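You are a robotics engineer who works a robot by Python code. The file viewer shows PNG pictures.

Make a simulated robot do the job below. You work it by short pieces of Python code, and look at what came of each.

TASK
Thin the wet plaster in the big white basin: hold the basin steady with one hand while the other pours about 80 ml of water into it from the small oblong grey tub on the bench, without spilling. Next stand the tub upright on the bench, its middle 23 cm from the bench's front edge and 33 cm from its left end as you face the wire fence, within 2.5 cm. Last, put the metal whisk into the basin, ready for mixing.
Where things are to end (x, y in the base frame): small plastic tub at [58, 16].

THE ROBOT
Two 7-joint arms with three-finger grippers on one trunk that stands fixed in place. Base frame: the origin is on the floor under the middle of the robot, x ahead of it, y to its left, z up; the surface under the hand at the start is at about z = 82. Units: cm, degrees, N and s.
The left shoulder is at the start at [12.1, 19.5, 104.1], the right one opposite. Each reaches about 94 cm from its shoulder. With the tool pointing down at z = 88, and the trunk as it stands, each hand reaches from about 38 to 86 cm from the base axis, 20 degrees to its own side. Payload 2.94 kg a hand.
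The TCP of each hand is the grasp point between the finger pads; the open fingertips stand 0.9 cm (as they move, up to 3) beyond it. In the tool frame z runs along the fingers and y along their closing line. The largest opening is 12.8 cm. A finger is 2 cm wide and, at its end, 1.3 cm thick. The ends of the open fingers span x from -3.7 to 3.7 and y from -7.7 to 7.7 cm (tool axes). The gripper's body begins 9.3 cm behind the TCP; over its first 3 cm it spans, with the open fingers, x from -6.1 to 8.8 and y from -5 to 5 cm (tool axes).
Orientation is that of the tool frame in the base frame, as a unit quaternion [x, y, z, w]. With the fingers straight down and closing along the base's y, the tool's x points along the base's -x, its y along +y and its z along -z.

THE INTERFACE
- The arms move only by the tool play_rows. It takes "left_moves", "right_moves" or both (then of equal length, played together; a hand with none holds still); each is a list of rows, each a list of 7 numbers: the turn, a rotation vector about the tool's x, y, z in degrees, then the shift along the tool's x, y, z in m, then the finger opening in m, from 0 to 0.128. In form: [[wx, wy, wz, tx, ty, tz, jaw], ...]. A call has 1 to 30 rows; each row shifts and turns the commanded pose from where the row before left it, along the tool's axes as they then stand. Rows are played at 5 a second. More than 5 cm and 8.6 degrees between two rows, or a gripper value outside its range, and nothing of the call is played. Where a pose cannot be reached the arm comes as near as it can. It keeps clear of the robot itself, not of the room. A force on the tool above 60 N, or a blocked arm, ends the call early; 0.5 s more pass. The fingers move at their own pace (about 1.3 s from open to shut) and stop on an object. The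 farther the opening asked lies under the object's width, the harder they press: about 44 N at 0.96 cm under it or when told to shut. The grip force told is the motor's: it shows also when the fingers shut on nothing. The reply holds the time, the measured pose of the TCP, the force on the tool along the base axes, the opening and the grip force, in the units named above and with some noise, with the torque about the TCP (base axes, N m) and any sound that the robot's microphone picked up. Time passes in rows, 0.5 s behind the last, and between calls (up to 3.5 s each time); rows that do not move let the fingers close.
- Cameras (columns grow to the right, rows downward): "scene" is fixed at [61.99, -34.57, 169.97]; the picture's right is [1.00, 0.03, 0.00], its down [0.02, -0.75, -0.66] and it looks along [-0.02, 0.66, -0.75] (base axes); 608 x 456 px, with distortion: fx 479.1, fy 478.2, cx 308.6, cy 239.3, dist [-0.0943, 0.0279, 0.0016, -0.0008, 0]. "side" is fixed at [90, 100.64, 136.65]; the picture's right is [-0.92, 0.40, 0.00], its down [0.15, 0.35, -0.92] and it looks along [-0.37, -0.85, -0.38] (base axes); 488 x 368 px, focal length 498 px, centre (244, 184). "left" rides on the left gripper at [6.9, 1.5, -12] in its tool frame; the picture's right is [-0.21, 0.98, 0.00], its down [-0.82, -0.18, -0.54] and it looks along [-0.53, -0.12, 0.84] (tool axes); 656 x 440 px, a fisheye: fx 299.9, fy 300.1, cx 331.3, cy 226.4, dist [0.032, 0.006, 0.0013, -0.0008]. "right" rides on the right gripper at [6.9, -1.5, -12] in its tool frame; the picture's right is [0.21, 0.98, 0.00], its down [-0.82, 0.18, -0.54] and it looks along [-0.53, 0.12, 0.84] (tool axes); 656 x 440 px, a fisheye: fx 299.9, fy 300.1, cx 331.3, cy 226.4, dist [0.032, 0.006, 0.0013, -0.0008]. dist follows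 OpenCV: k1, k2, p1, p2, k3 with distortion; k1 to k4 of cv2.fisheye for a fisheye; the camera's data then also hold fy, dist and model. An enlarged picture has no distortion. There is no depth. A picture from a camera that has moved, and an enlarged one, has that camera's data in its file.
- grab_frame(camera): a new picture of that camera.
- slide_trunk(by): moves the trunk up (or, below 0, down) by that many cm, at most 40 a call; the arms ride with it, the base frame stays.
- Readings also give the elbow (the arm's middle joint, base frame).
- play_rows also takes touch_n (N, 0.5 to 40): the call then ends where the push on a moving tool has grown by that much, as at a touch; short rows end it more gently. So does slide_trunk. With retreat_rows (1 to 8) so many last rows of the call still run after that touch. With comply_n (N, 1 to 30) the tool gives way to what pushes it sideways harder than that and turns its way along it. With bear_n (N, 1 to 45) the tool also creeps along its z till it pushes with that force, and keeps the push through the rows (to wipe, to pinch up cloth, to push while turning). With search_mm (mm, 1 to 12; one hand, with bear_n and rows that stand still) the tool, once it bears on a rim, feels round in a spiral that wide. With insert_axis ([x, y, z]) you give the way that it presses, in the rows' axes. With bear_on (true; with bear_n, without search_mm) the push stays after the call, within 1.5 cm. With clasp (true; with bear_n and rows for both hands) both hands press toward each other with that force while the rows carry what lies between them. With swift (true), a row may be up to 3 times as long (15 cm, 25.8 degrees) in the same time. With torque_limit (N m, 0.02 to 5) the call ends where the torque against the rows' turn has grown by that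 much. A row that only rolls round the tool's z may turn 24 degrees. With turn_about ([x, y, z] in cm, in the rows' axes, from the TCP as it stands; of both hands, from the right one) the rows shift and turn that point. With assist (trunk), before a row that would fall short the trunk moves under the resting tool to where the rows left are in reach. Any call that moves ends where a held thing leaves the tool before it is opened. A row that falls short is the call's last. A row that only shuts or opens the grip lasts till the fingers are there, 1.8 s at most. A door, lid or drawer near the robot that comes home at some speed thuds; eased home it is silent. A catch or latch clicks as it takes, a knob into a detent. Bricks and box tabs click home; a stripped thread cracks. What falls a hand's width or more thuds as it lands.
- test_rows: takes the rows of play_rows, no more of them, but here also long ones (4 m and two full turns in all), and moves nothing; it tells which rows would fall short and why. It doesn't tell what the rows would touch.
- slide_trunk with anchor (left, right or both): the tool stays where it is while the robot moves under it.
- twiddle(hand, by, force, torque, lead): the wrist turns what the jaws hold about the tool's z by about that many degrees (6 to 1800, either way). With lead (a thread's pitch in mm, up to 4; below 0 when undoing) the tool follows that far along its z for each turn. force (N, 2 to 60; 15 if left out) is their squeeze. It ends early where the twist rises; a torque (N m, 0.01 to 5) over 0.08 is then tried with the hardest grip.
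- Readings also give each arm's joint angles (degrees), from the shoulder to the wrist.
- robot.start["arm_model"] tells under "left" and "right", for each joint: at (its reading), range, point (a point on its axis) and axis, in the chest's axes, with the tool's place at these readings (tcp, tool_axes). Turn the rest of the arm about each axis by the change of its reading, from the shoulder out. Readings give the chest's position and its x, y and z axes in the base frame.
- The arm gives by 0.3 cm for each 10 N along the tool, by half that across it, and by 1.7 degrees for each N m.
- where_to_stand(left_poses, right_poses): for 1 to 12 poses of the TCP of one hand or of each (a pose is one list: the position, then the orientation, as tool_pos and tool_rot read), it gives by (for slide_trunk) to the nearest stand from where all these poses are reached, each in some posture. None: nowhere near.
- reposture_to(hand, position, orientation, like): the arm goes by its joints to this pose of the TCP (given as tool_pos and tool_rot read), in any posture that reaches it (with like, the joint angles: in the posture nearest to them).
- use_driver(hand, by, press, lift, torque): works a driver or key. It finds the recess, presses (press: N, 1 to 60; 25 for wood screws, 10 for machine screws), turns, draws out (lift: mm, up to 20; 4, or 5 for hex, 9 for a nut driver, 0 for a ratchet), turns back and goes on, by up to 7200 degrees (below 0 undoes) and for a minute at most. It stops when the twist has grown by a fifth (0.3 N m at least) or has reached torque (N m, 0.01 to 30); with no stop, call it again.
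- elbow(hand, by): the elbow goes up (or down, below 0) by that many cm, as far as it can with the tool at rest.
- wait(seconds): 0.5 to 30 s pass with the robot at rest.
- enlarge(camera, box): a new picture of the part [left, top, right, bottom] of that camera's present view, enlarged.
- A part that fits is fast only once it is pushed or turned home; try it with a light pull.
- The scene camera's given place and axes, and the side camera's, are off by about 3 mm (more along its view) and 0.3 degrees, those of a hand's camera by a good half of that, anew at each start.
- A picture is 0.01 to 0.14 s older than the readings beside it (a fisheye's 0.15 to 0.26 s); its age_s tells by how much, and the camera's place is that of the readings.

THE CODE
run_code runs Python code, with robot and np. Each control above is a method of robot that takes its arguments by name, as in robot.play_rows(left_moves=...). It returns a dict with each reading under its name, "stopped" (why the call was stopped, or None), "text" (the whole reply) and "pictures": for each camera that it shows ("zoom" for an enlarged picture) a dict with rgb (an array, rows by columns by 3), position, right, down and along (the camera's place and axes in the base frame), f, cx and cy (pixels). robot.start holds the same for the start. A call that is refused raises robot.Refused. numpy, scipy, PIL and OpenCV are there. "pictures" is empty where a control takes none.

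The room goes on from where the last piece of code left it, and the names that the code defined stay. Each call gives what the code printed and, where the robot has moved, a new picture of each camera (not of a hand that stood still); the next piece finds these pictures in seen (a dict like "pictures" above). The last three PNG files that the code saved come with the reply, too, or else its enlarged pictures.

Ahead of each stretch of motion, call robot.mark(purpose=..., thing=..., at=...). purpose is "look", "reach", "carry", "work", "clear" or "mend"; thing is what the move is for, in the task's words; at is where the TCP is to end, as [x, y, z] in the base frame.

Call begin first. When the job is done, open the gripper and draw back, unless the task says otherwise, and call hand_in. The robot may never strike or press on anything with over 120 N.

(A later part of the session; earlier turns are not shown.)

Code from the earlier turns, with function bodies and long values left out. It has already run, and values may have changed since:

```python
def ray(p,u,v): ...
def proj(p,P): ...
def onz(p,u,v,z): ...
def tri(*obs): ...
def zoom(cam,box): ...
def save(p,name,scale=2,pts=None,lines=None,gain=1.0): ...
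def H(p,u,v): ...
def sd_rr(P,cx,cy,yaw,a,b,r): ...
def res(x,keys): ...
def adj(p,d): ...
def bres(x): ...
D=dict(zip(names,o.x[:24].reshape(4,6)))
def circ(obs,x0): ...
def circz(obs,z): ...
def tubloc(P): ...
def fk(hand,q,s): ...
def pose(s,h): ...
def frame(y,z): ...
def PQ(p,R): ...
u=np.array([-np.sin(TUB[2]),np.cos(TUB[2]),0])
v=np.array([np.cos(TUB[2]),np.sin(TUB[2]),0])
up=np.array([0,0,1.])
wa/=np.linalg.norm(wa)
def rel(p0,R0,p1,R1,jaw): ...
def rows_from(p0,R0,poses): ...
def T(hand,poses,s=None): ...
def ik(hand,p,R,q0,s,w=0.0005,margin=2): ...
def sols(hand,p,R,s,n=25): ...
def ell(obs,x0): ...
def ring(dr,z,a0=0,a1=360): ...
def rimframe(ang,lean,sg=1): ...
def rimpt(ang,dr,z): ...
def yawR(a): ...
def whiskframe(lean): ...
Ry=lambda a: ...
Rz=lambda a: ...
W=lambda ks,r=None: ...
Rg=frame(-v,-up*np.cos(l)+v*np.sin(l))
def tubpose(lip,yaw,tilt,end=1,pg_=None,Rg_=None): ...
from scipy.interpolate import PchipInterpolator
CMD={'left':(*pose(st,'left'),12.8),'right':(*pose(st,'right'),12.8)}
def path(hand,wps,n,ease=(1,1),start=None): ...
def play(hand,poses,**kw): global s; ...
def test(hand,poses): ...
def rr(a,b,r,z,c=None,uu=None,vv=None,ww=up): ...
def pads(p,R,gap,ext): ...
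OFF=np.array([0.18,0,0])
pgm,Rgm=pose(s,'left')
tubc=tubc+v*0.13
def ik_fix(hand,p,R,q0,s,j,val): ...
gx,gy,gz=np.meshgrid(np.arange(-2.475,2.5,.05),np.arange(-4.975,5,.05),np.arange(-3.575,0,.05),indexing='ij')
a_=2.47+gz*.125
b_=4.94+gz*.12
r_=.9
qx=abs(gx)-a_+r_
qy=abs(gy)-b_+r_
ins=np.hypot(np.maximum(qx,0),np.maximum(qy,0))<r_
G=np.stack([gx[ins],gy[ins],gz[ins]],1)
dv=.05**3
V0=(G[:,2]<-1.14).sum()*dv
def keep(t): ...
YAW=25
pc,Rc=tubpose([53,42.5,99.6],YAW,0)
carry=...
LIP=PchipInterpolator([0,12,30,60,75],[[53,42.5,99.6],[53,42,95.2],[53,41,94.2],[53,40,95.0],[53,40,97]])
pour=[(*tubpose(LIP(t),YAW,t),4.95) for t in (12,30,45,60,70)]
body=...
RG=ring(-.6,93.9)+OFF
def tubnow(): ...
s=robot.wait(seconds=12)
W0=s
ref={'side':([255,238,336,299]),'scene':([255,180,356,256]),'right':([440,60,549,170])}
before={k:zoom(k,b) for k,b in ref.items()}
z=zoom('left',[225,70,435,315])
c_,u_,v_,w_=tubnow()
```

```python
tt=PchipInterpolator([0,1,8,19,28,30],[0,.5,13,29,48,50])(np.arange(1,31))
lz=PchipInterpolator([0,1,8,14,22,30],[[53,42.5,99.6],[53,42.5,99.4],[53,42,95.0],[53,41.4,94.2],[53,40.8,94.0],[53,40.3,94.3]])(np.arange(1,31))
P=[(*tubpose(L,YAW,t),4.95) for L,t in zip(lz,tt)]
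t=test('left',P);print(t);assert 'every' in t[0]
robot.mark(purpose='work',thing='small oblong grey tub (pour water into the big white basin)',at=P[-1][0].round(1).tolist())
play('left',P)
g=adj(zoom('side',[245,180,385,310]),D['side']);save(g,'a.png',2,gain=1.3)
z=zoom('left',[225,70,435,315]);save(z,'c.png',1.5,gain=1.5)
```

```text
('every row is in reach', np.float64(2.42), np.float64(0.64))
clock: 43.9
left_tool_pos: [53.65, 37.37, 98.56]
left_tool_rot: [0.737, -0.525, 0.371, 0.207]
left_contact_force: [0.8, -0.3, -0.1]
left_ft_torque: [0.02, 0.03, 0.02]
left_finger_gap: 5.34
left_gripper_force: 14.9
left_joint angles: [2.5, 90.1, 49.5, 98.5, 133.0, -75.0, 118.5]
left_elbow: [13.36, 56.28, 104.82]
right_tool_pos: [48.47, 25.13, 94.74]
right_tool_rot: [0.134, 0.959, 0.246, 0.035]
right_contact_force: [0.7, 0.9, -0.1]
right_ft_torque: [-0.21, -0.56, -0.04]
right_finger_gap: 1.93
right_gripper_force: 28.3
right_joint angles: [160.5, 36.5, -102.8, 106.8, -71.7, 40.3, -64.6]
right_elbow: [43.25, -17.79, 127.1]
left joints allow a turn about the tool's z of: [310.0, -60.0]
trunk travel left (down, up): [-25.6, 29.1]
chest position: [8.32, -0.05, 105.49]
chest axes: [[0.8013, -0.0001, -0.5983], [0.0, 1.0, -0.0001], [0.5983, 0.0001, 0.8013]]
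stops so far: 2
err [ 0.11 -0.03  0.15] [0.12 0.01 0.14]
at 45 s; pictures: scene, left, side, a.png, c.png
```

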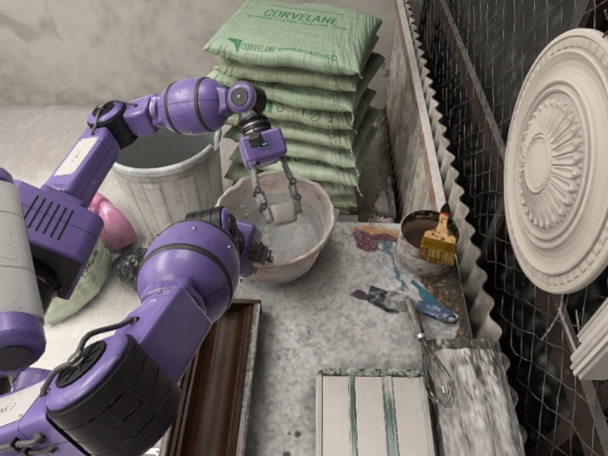

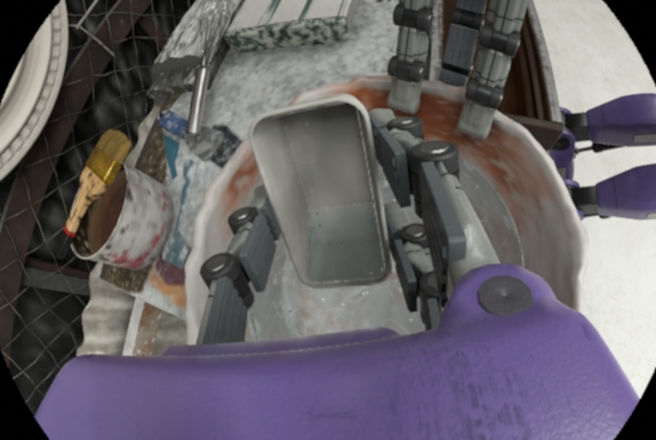

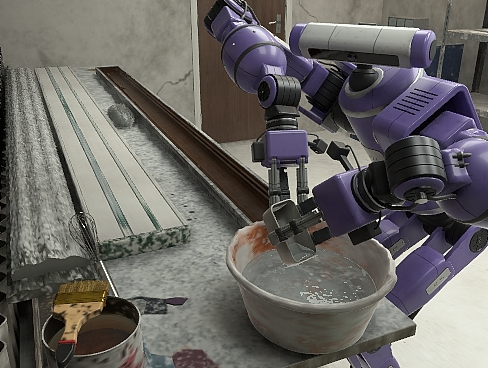

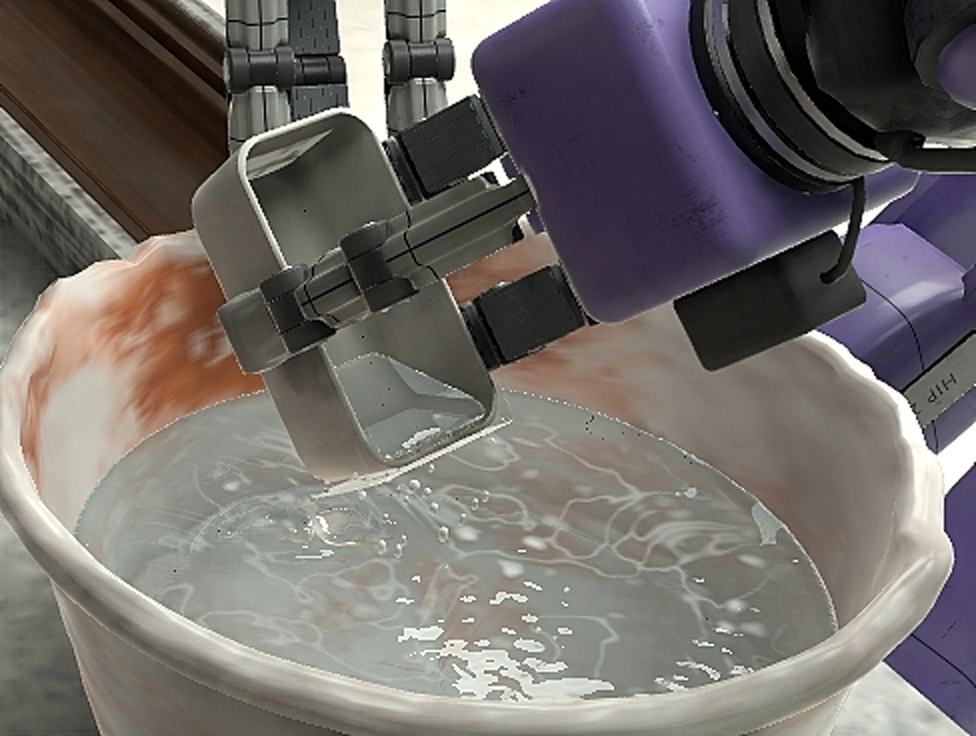

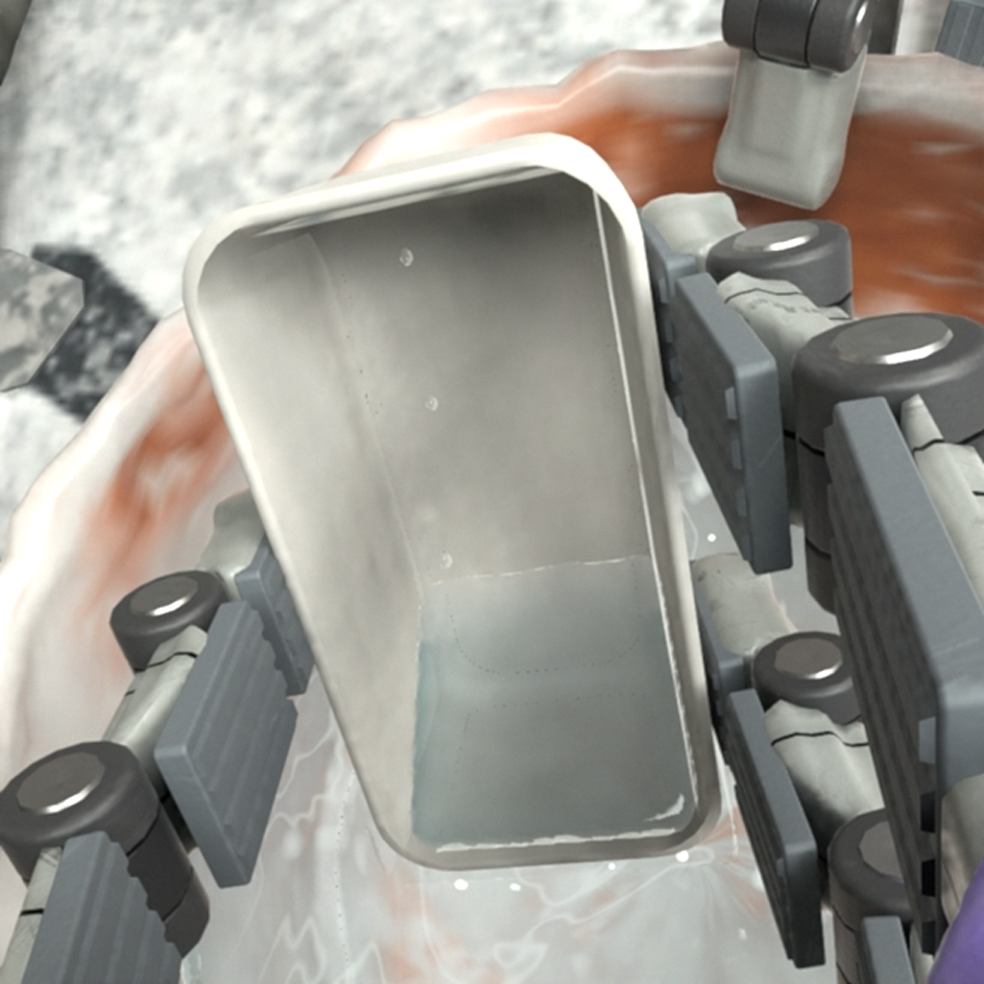

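```python
s=robot.wait(seconds=12);W1=s;print(s['left_mean force'],W0['left_mean force'],s['right_mean force'],s['right_finger_gap'],s['text'].split('\n')[-1])
c_,u_,v_,w_=tubnow();print('tilt',np.degrees(np.arccos(w_[2])))
z=zoom('left',[225,70,435,315]);zl2=z
yf=4.94-3.6/np.tan(np.radians(50))
save(z,'c.png',2,gain=1.5,lines=[rr(2.6,5.05,1.09,0,c_,u_,v_,w_),rr(2.02,4.5,.9,-3.6,c_,u_,v_,w_),np.array([c_+x*v_+y*u_+zz*w_ for x,y,zz in[(2.47,4.94,0),(2.02,yf,-3.6),(-2.02,yf,-3.6),(-2.47,4.94,0)]])])
after={k:zoom(k,b) for k,b in ref.items()}
save(after['side'],'a.png',2,gain=1.3);save(after['right'],'b.png',1.5)
```

```text
[0.02, 0.06, -0.53] [-0.09, -0.08, -1.35] [2.15, 0.23, 0.61] 1.91 stops so far: 2
tilt 49.86244236433441
at 61 s; pictures: scene, side, c.png, a.png, b.png
```

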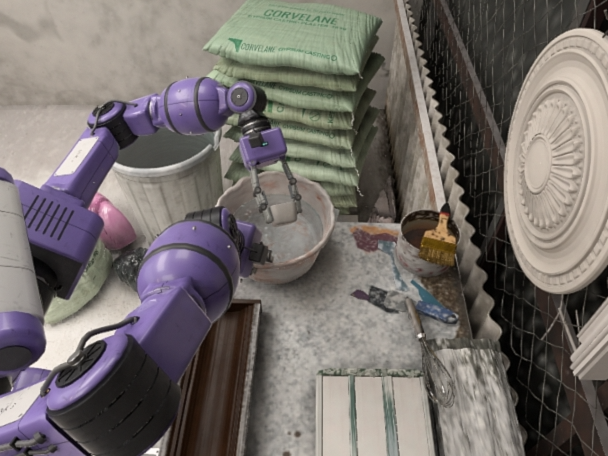

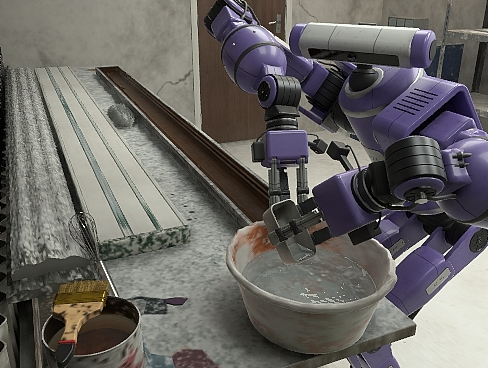

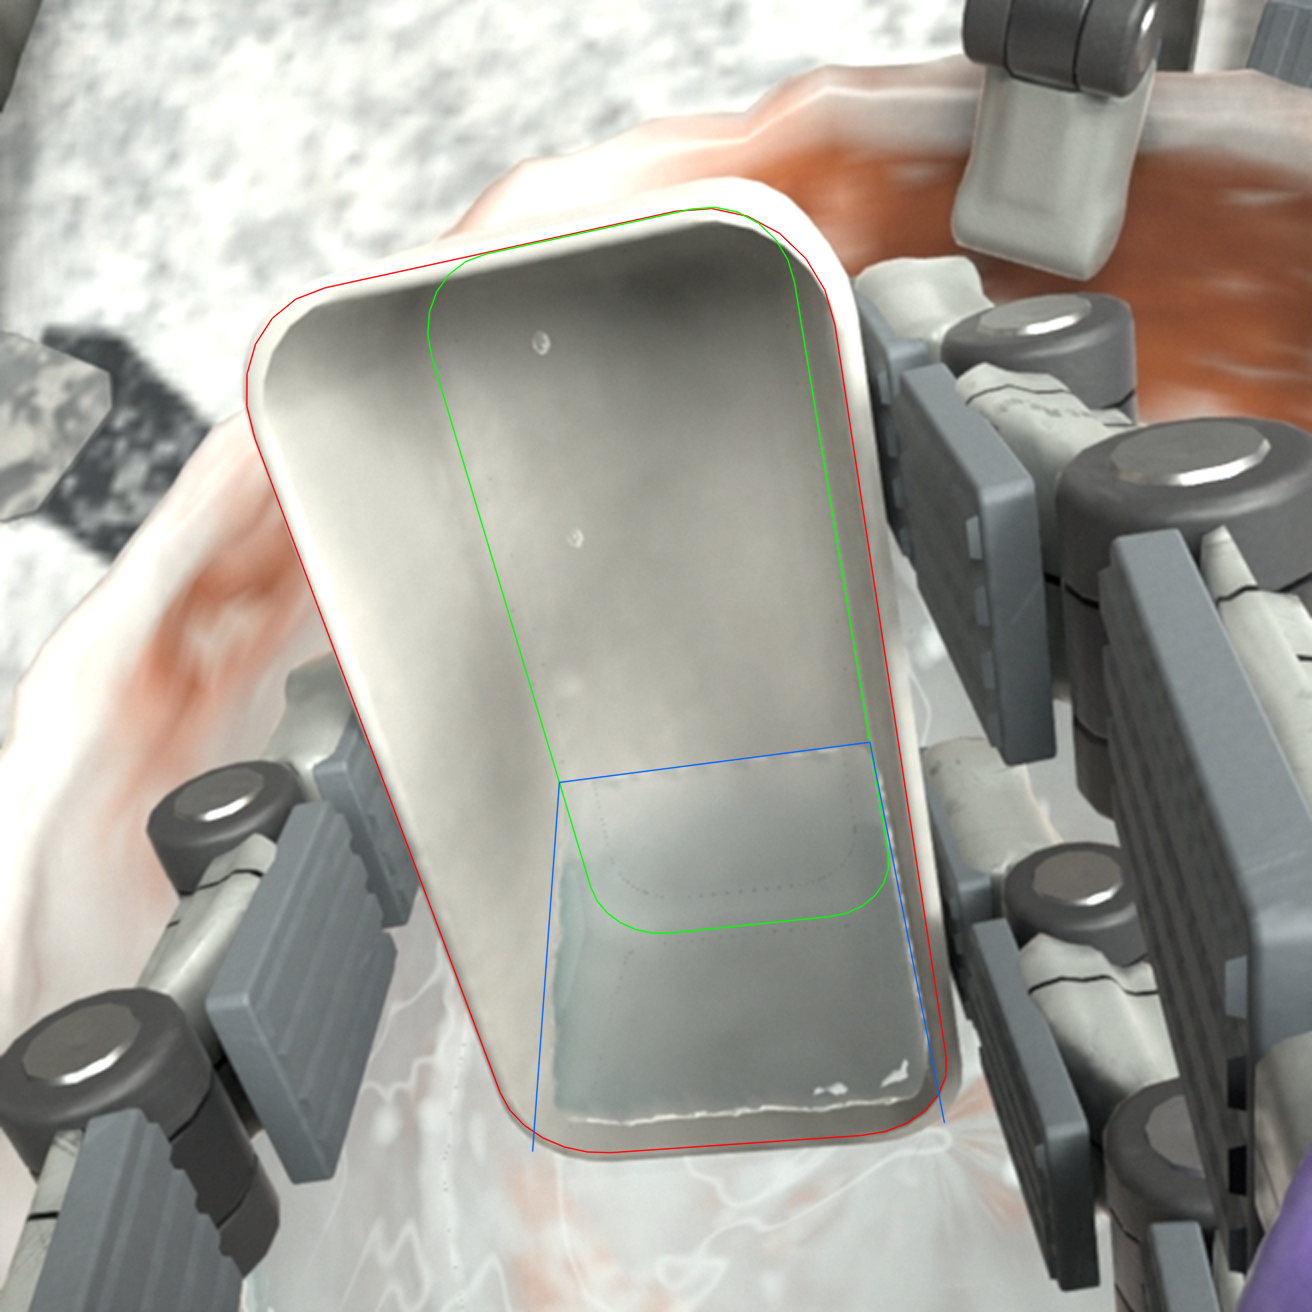

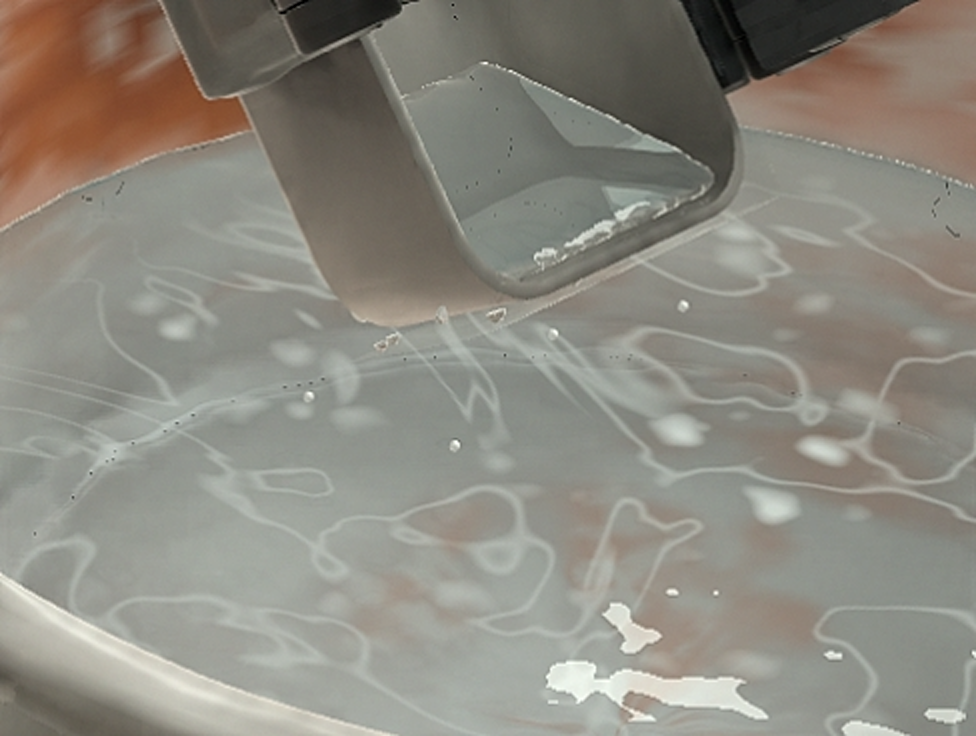

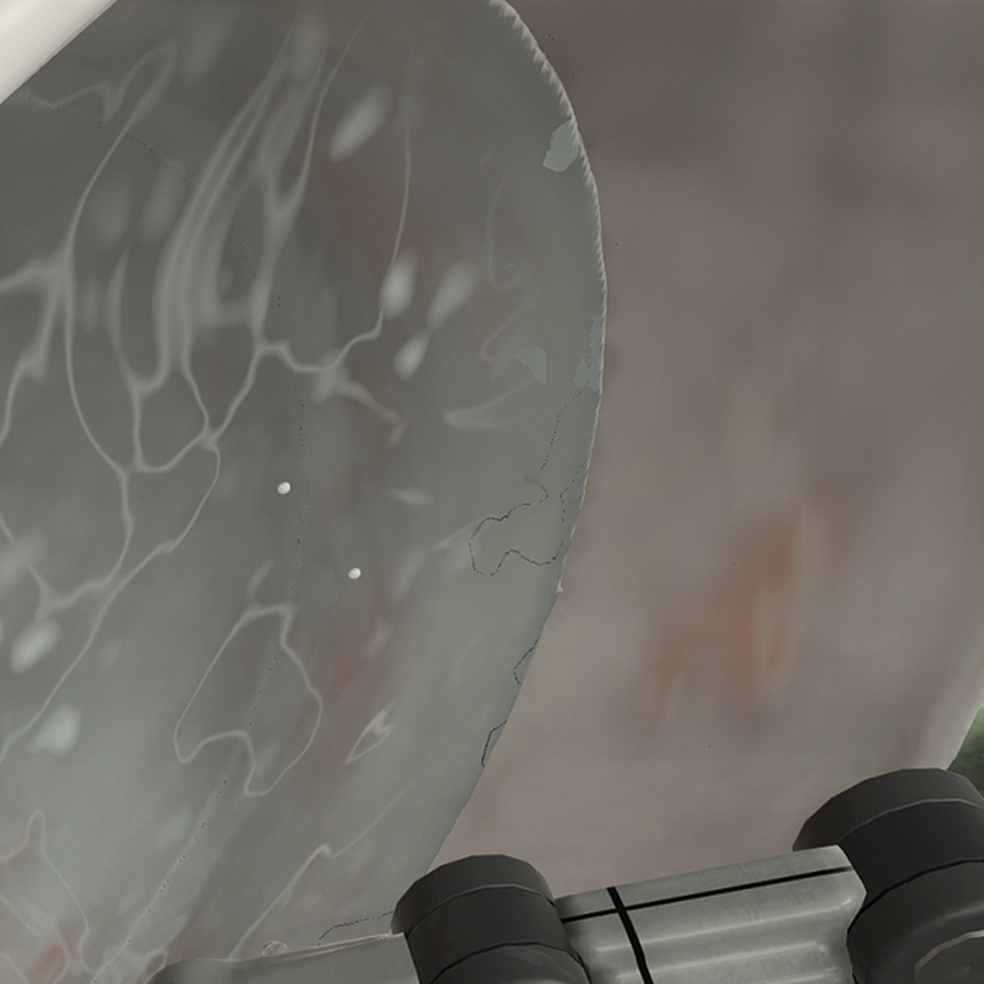

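```python
pu,Ru=tubpose([54,40,100],YAW,0)
P=path('left',[(*tubpose([53.3,40.2,96.8],YAW,25),4.95),(pu,Ru,4.95)],12)
t=test('left',P);print(t);assert 'every' in t[0]
robot.mark(purpose='work',thing='small oblong grey tub (end the pour)',at=pu.round(1).tolist())
play('left',P)
p,R,_=CMD['right']
for tgt in ([50,-8,112],[52,-14,112],[50,-20,112]):
    PR=path('right',[(p-R.apply([0,0,8]),R,5.5),(tgt,R,7)],14,start=(p,R,4.5))
    print(tgt,test('right',[(p,R,4.5)]+PR))
```

```text
('every row is in reach', np.float64(5.32), np.float64(0.4))
clock: 63.6
left_tool_pos: [55.19, 35.19, 100.64]
left_tool_rot: [0.794, -0.604, 0.039, -0.049]
left_contact_force: [0.0, 0.4, 0.0]
left_ft_torque: [0.02, 0.01, 0.0]
left_finger_gap: 5.34
left_gripper_force: 15.0
left_joint angles: [0.3, 118.9, 52.6, 101.9, 109.5, -91.9, 139.2]
left_elbow: [23.13, 50.65, 119.08]
right_tool_pos: [48.47, 25.14, 94.72]
right_tool_rot: [0.134, 0.959, 0.247, 0.036]
right_contact_force: [2.4, 2.7, 1.1]
right_ft_torque: [-0.11, -0.4, -0.1]
right_finger_gap: 1.91
right_gripper_force: 27.9
right_joint angles: [160.5, 36.5, -102.9, 106.9, -71.8, 40.3, -64.5]
right_elbow: [43.25, -17.79, 127.1]
left joints allow a turn about the tool's z of: [310.0, -30.0]
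trunk travel left (down, up): [-25.6, 29.1]
chest position: [8.32, -0.06, 105.49]
chest axes: [[0.8013, 0.0, -0.5983], [0.0, 1.0, 0.0], [0.5983, 0.0, 0.8013]]
stops so far: 2
err [0.09 0.11 0.25] [-0.24  0.26  0.02]
[50, -8, 112] ('every row is in reach', np.float64(0.0), np.float64(4.02))
[52, -14, 112] ('every row is in reach', np.float64(0.0), np.float64(4.75))
[50, -20, 112] ('every row is in reach', np.float64(0.0), np.float64(5.4))
at 64 s; pictures: scene, left, side
```

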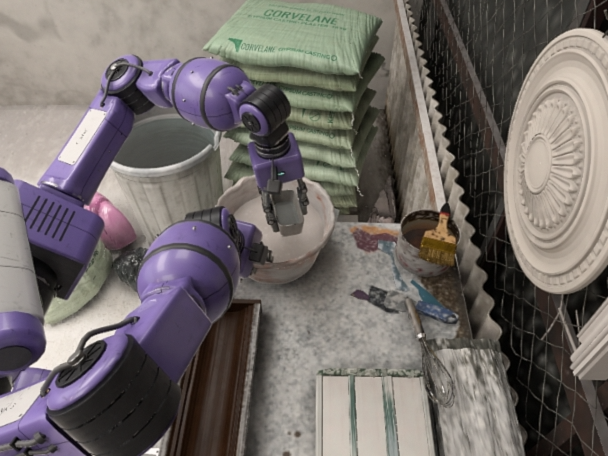

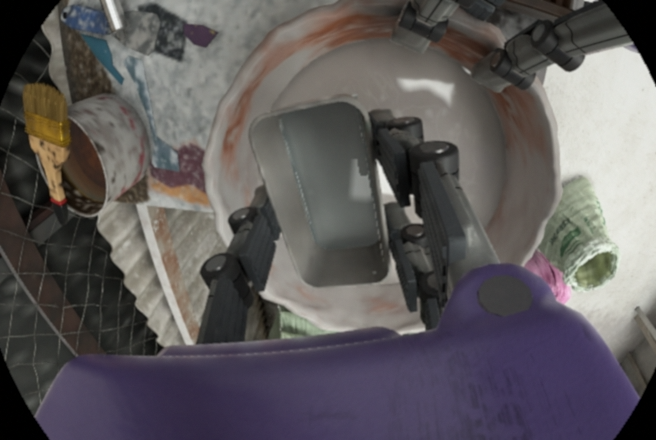

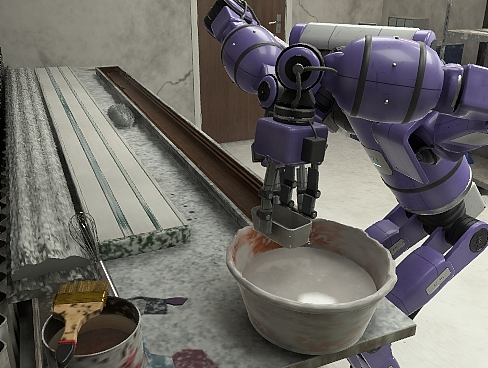

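```python
after={k:zoom(k,b) for k,b in ref.items()}
save(after['side'],'a.png',2,gain=1.3);save(after['right'],'b.png',1.5)
c_,u_,v_,w_=tubnow()
z=zoom('left',[225,70,435,315])
save(z,'c.png',2,gain=1.5,lines=[rr(2.6,5.05,1.09,0,c_,u_,v_,w_),rr(2.08,4.56,.9,-3.1,c_,u_,v_,w_)])
```

```text
at 64 s; pictures: a.png, b.png, c.png
```

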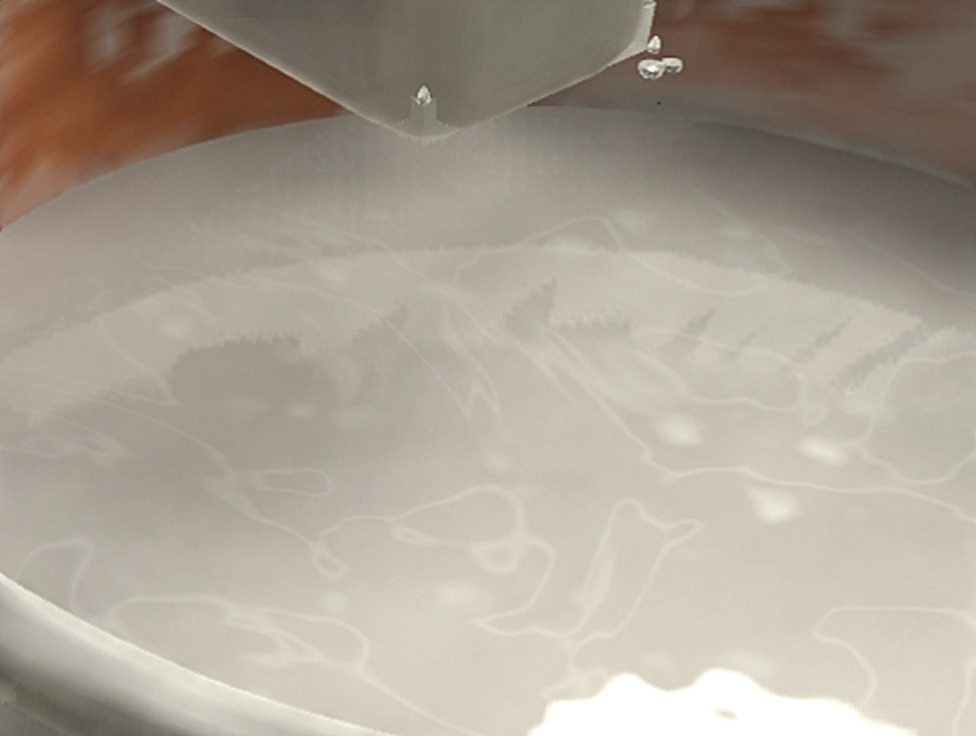

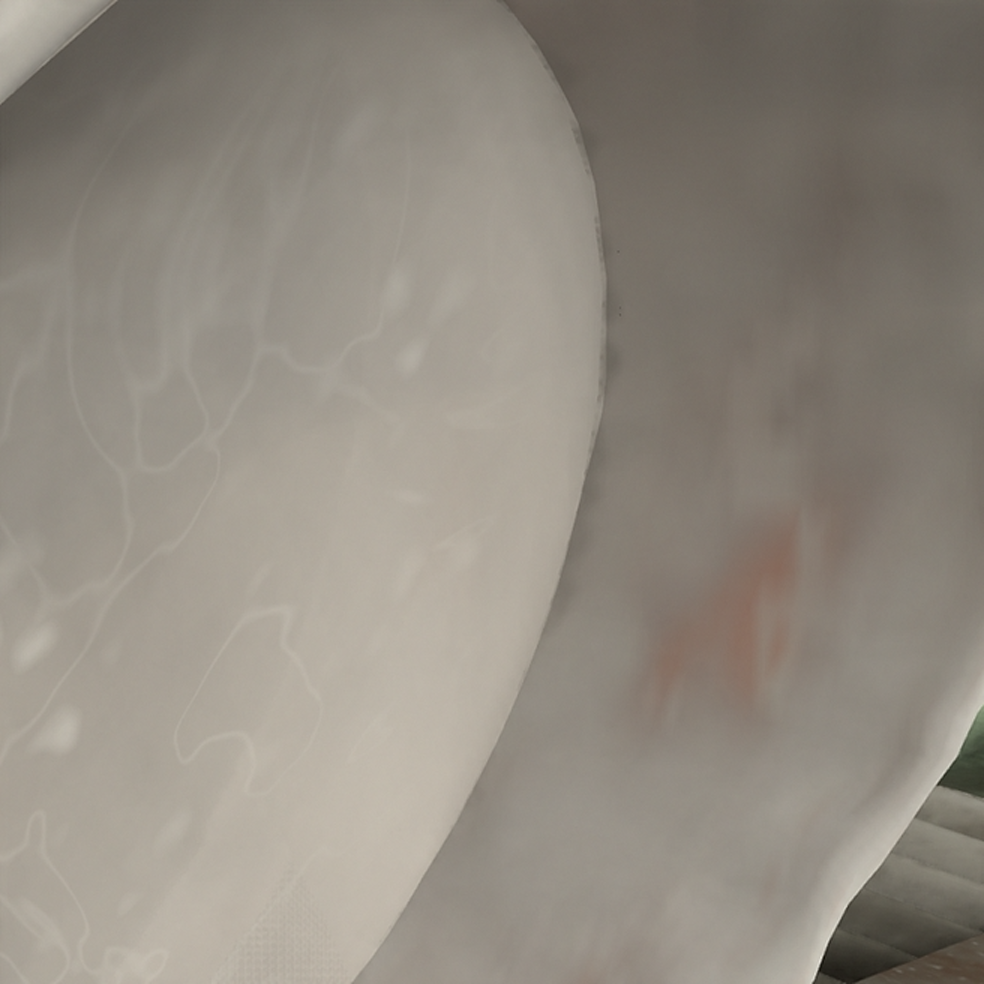

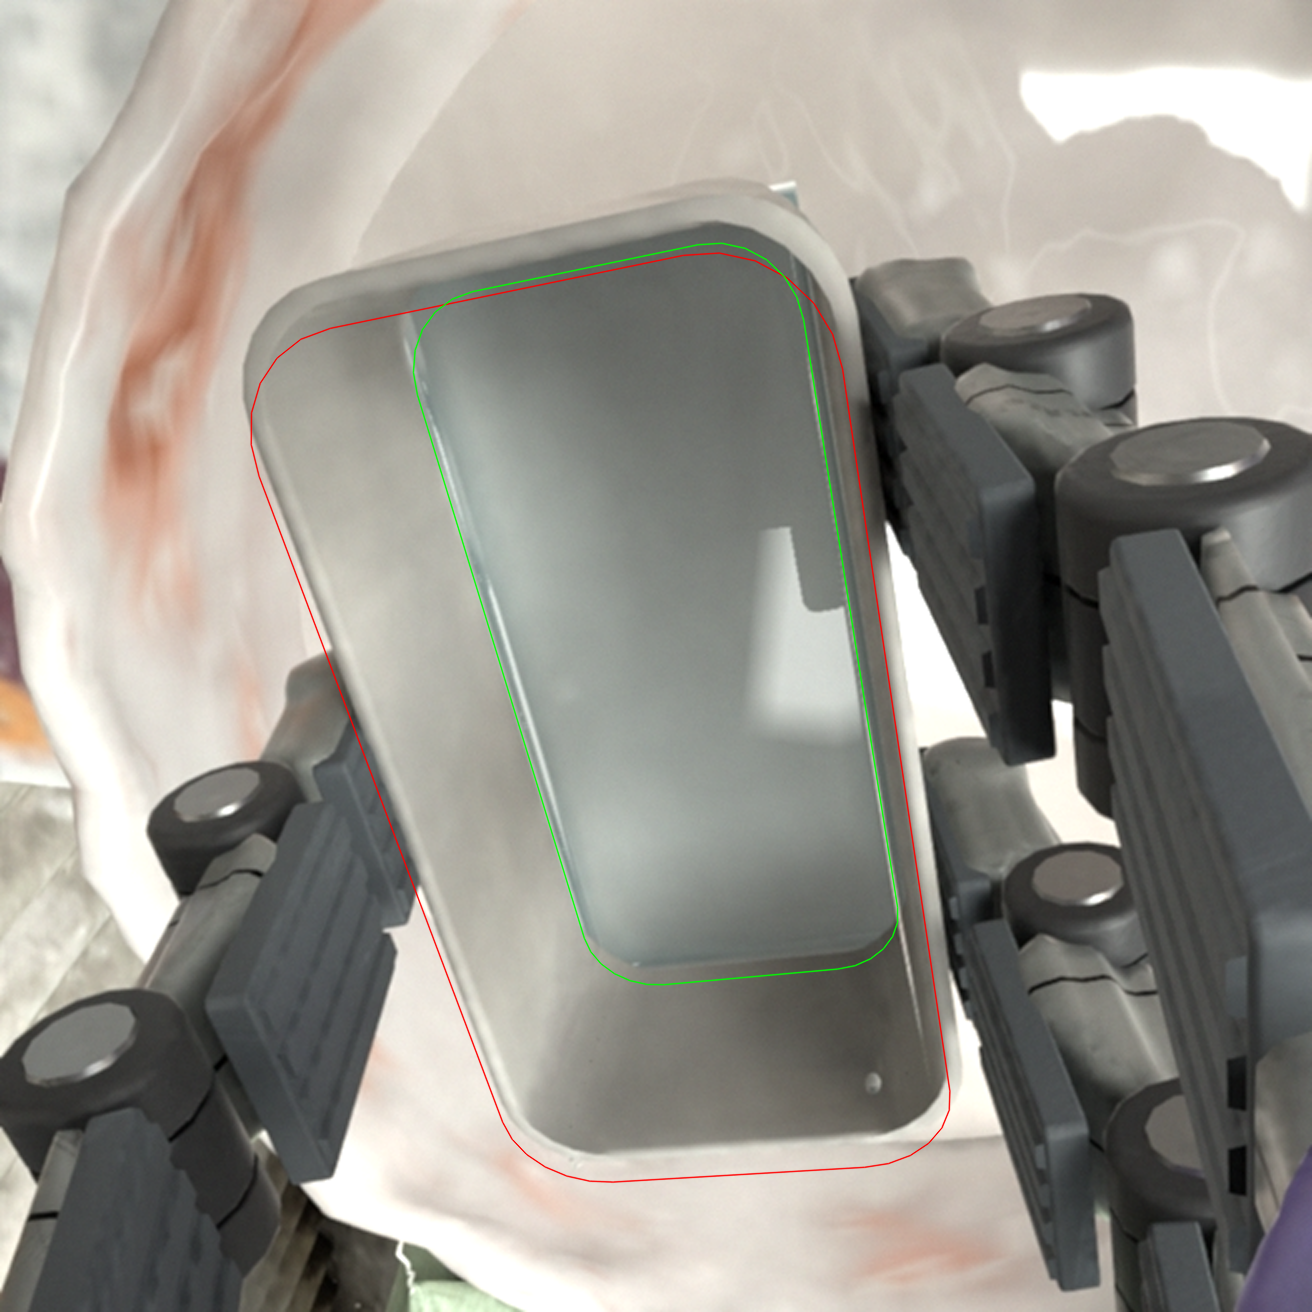

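```python
def G_(p,a,b,k): return (p,(a+.5)/k-.5,(b+.5)/k-.5)
print(tri(G_(before['side'],771,520,2),G_(before['right'],46,725,1.5)),tri(G_(after['side'],773,505,2),G_(before['right'],58,728,1.5)))
p,R,_=CMD['right'];tgt=[52,-12,113]
PR=[(p,R,4.5)]+path('right',[(p-R.apply([0,0,8]),R,5.5),(tgt,R,9)],17,start=(p,R,4.5))
t=test('right',PR);print(t);assert 'every' in t[0]
robot.mark(purpose='clear',thing='big white basin',at=tgt)
play('right',PR)
```

```text
(array([49.48, 39.3 , 88.86]), [0.09, 0.09]) (array([49.45, 39.28, 89.09]), [0.09, 0.09])
('every row is in reach', np.float64(0.0), np.float64(3.74))
clock: 68.3
left_tool_pos: [55.2, 35.19, 100.6]
left_tool_rot: [0.794, -0.604, 0.039, -0.049]
left_contact_force: [0.4, -1.0, -0.4]
left_ft_torque: [0.01, 0.02, -0.03]
left_finger_gap: 5.34
left_gripper_force: 14.5
left_joint angles: [0.2, 118.8, 52.5, 101.9, 109.5, -91.7, 139.1]
left_elbow: [23.13, 50.65, 119.08]
right_tool_pos: [52.12, -11.93, 113.04]
right_tool_rot: [0.14, 0.959, 0.246, 0.034]
right_contact_force: [-0.4, 1.3, -0.1]
right_ft_torque: [-0.05, 0.03, -0.01]
right_finger_gap: 8.85
right_gripper_force: 0.1
right_joint angles: [160.6, 91.3, -88.5, 110.3, -49.4, 80.2, -106.8]
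right_elbow: [29.23, -47.67, 122.04]
right joints allow a turn about the tool's z of: [280.0, 0.0]
trunk travel left (down, up): [-25.6, 29.1]
chest position: [8.3, -0.06, 105.54]
chest axes: [[0.8016, 0.0, -0.5978], [0.0001, 1.0, 0.0], [0.5978, 0.0, 0.8016]]
stops so far: 2
err [0.12 0.07 0.04] [-0.19  0.27 -0.06]
at 68 s; pictures: scene, right, side
```

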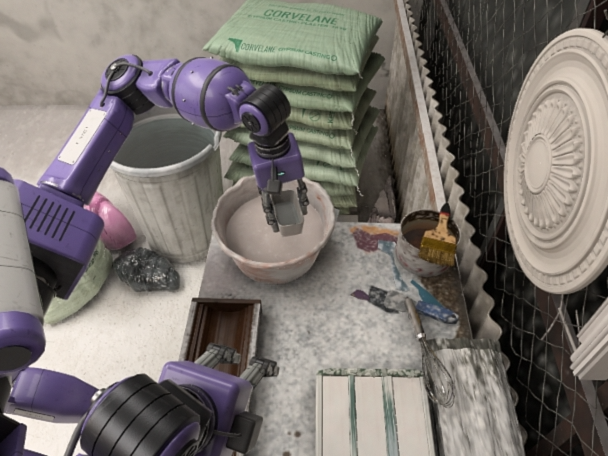

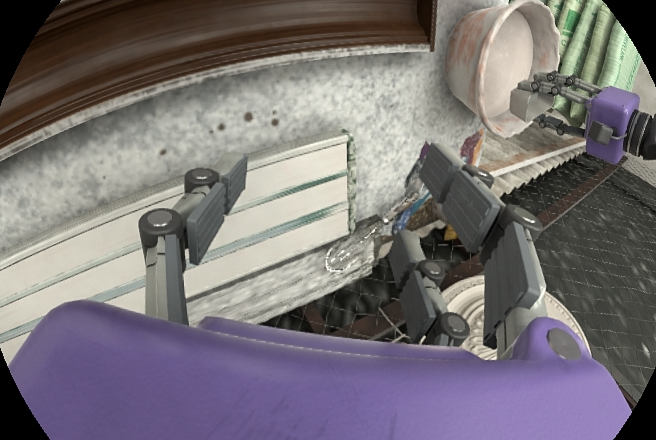

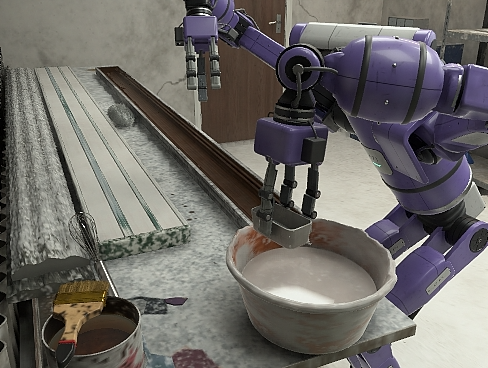

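```python
Q=Rz(9.5);Rp=Q*Rg;pp=np.array([58.35,15.7,tubc[2]])+Q.apply(pgm-tubc)-np.array([0.05,0,0.24]);print(pp)
P=path('left',[([57.6,22,100.6],Rz(13)*Rg,4.95),(pp+[0,.3,10],Rp,4.95),(pp+[0,0,.5],Rp,4.95)],22)
print(test('left',P));print('margin',test('left',P+[(pp+[1.2,-1.2,-.5],Rp,4.95)]))
for p,R,_ in P:
    Qn=R*Rgm.inv();c=p+Qn.apply(tubc-pgm);B=np.r_[rr(2.2,4.6,.3,-3.85,c,Qn.apply(u),Qn.apply(v)),rr(2.7,5.2,1,0,c,Qn.apply(u),Qn.apply(v)),p+R.apply(body)]
    print((np.linalg.norm(B[:,None]-RG[None],axis=2).min()-.6).round(1),end=' ')
print()
wE=np.array([81.62,24.13,83.34])+OFF
for lean in (25,30,35,40,45,50):
    R=whiskframe(lean);p=wE+wa*7.3-R.apply([0,0,2.0])
    print(lean,test('left',P[3::4]+[(pp+[0,0,6],Rp,7),(p-R.apply([0,0,6]),R,4.5),(p,R,4)])[0][:200])
```

```text
[58.0514818  15.66087102 86.09      ]
('every row is in reach', np.float64(1.61), np.float64(2.09))
margin ('every row is in reach', np.float64(1.61), np.float64(2.09))
3.5 3.1 2.5 1.9 1.8 2.1 3.1 2.7 2.0 1.9 1.6 1.9 3.2 4.1 3.8 3.8 4.4 4.9 3.8 2.8 2.1 1.9 
25 left hand would fall short: row 7, 8 (row 7: joint 2 at its end (1 is at the shoulder); short by 1.6 cm and 2.0 degrees; another posture of the arm reaches the last pose; with assist the robot looks f
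30 left hand would fall short: row 8 (row 8: joint 2 at its end (1 is at the shoulder); short by 4.2 cm and 0.0 degrees; another posture of the arm reaches the last pose; with assist the robot looks for 
35 left hand would fall short: row 8 (row 8: joint 2 at its end (1 is at the shoulder); short by 2.1 cm and 0.0 degrees; another posture of the arm reaches the last pose; with assist the robot looks for 
40 left hand would fall short: row 8 (row 8: joint 2 at its end (1 is at the shoulder); short by 0.8 cm and 0.0 degrees; another posture of the arm reaches the last pose; with assist the robot looks for 
45 every row is in reach
50 left hand would fall short: row 7 (row 7: joint 1, 7 at its end (1 is at the shoulder); short by 0.4 cm and 2.0 degrees; another posture of the arm reaches the last pose; with assist the robot looks f
at 68 s; pictures: scene, side
```

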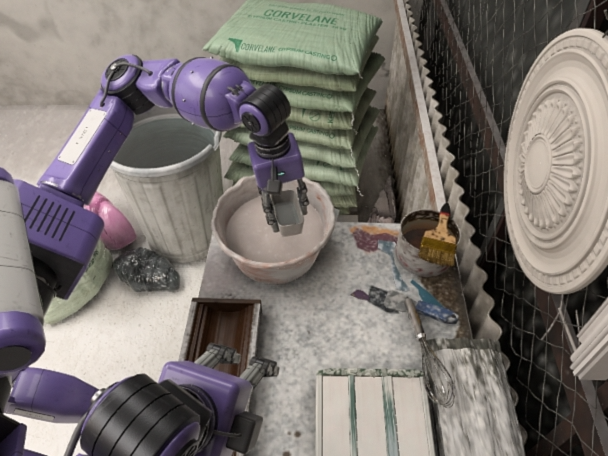

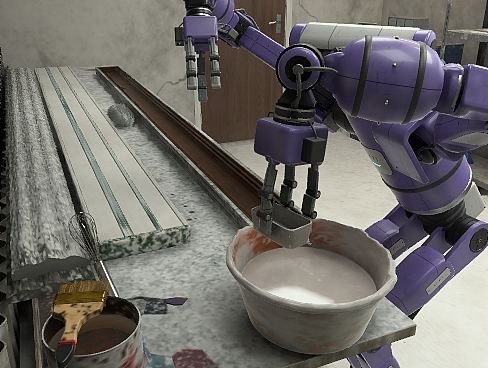

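```python
P=path('left',[([57.6,20.5,101.3],Rz(13)*Rg,4.95),(pp+[0,.2,10],Rp,4.95),(pp+[0,0,.5],Rp,4.95)],22)
t=test('left',P);print(t);assert 'every' in t[0]
robot.mark(purpose='carry',thing='small oblong grey tub',at=pp.round(1).tolist())
play('left',P)
if not s['stopped']:
    play('left',[(pp+[0,0,dz],Rp,4.95) for dz in (.3,.1,-.05,-.2,-.3)],touch_n=3)
g=adj(zoom('scene',[245,265,365,355]),D['scene']);save(g,'a.png',2,gain=1.2)
```

```text
('every row is in reach', np.float64(1.49), np.float64(2.17))
clock: 73.0
left_tool_pos: [58.03, 15.77, 86.9]
left_tool_rot: [-0.705, 0.707, -0.046, 0.045]
left_contact_force: [0.1, 0.3, 0.2]
left_ft_torque: [0.03, 0.0, 0.03]
left_finger_gap: 5.34
left_gripper_force: 14.1
left_joint angles: [-18.0, 144.7, 52.6, 108.1, 110.2, -61.6, 146.8]
left_elbow: [34.15, 39.42, 122.56]
right_tool_pos: [52.12, -11.92, 113.04]
right_tool_rot: [0.14, 0.959, 0.245, 0.034]
right_contact_force: [-0.4, -0.2, -1.0]
right_ft_torque: [0.03, 0.02, -0.02]
right_finger_gap: 8.85
right_gripper_force: 0.1
right_joint angles: [160.6, 91.2, -88.4, 110.3, -49.4, 80.3, -106.6]
right_elbow: [29.31, -47.59, 122.32]
left joints allow a turn about the tool's z of: [320.0, -20.0]
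trunk travel left (down, up): [-25.6, 29.1]
chest position: [8.31, -0.06, 105.48]
chest axes: [[0.8013, 0.0, -0.5983], [0.0, 1.0, 0.0], [0.5983, 0.0, 0.8013]]
stops so far: 2
err [-0.02  0.11  0.31] [-0.07  0.13 -0.11]
clock: 74.7
left_tool_pos: [58.03, 15.65, 86.25]
left_tool_rot: [-0.705, 0.707, -0.046, 0.045]
left_contact_force: [1.0, 0.0, 0.2]
left_ft_torque: [-0.03, 0.02, -0.02]
left_finger_gap: 5.34
left_gripper_force: 14.1
left_joint angles: [-19.4, 144.6, 53.6, 108.1, 109.2, -61.5, 147.4]
left_elbow: [34.51, 39.48, 122.59]
right_tool_pos: [52.11, -11.92, 113.05]
right_tool_rot: [0.14, 0.959, 0.245, 0.034]
right_contact_force: [0.2, -0.9, 0.2]
right_ft_torque: [0.0, 0.01, -0.02]
right_finger_gap: 8.85
right_gripper_force: 0.0
right_joint angles: [160.7, 91.2, -88.4, 110.2, -49.4, 80.4, -106.6]
right_elbow: [29.31, -47.59, 122.32]
left joints allow a turn about the tool's z of: [320.0, -20.0]
trunk travel left (down, up): [-25.5, 29.2]
chest position: [8.14, -0.02, 105.48]
chest axes: [[0.8011, 0.0, -0.5985], [0.0, 1.0, 0.0], [0.5985, 0.0, 0.8011]]
stops so far: 2
stopped in row 5 (left hand): the force on the tool changed by as much as was asked; the commanded pose now lies on the row's line, as far along as the tool got
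err [-0.02 -0.01  0.46] [-0.07  0.13 -0.11]
at 75 s; pictures: scene, left, side, a.png
```

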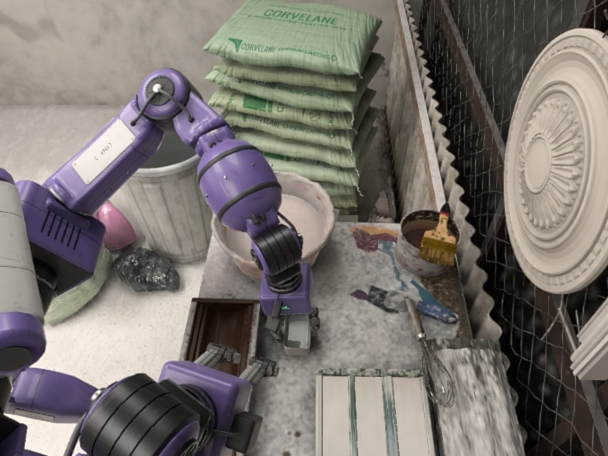

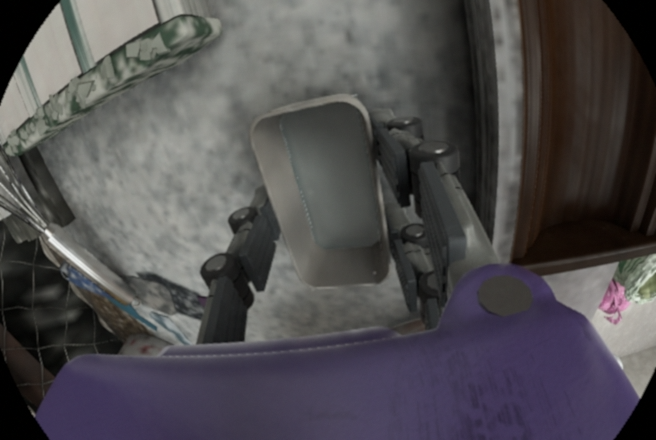

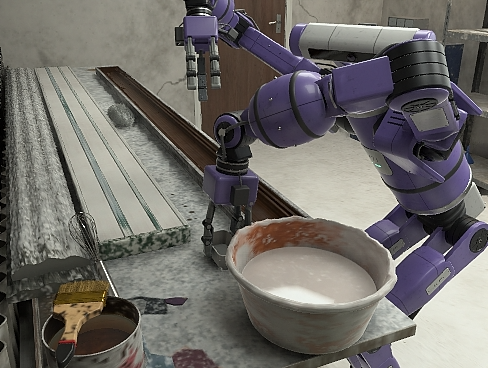

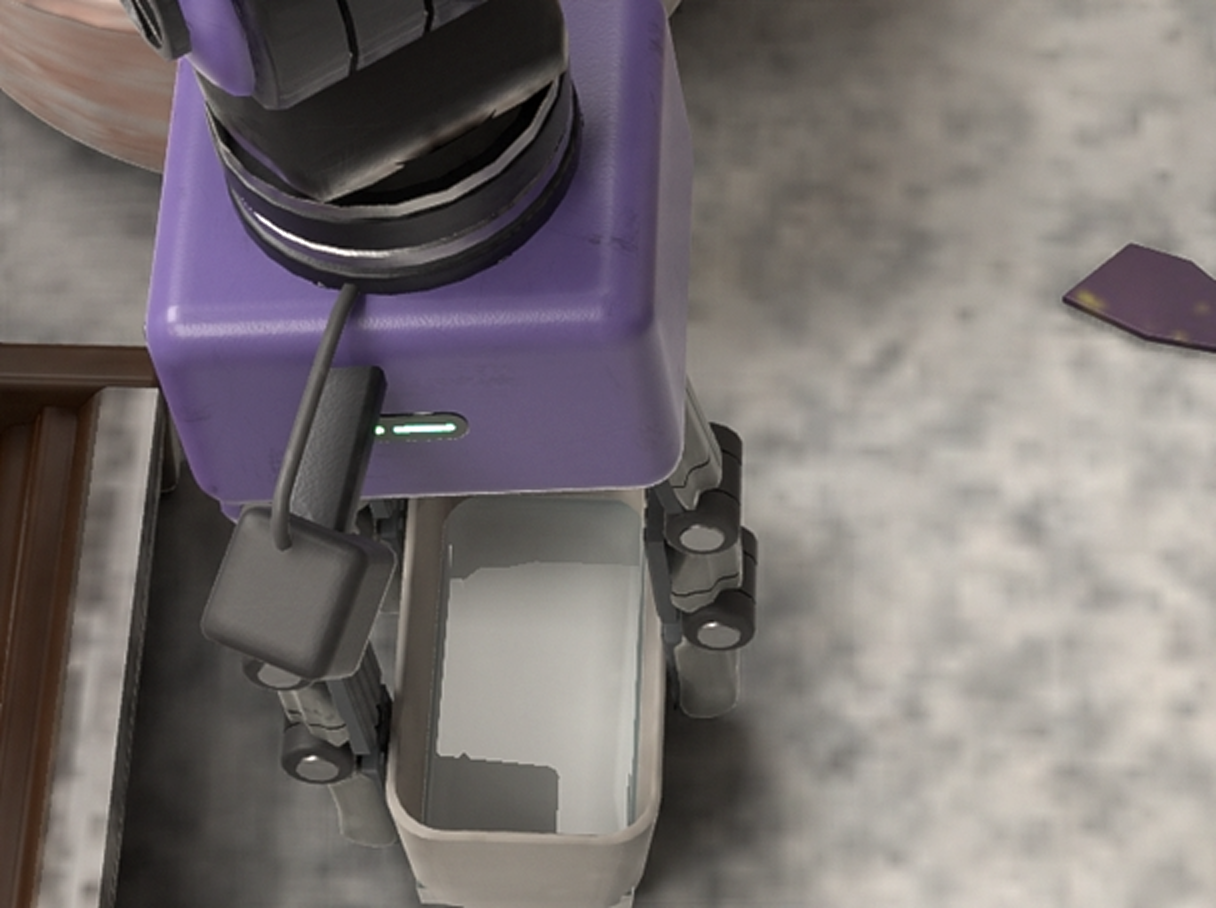

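```python
w1=adj(zoom('scene',[375,285,476,361]),D['scene']);w2=zoom('left',[0,170,200,345]);w3=zoom('right',[320,170,435,280])
save(w1,'a.png',2,gain=1.2);save(w2,'b.png',2,gain=1.5);save(w3,'c.png',2,gain=1.1)
```

```text
at 75 s; pictures: a.png, b.png, c.png
```

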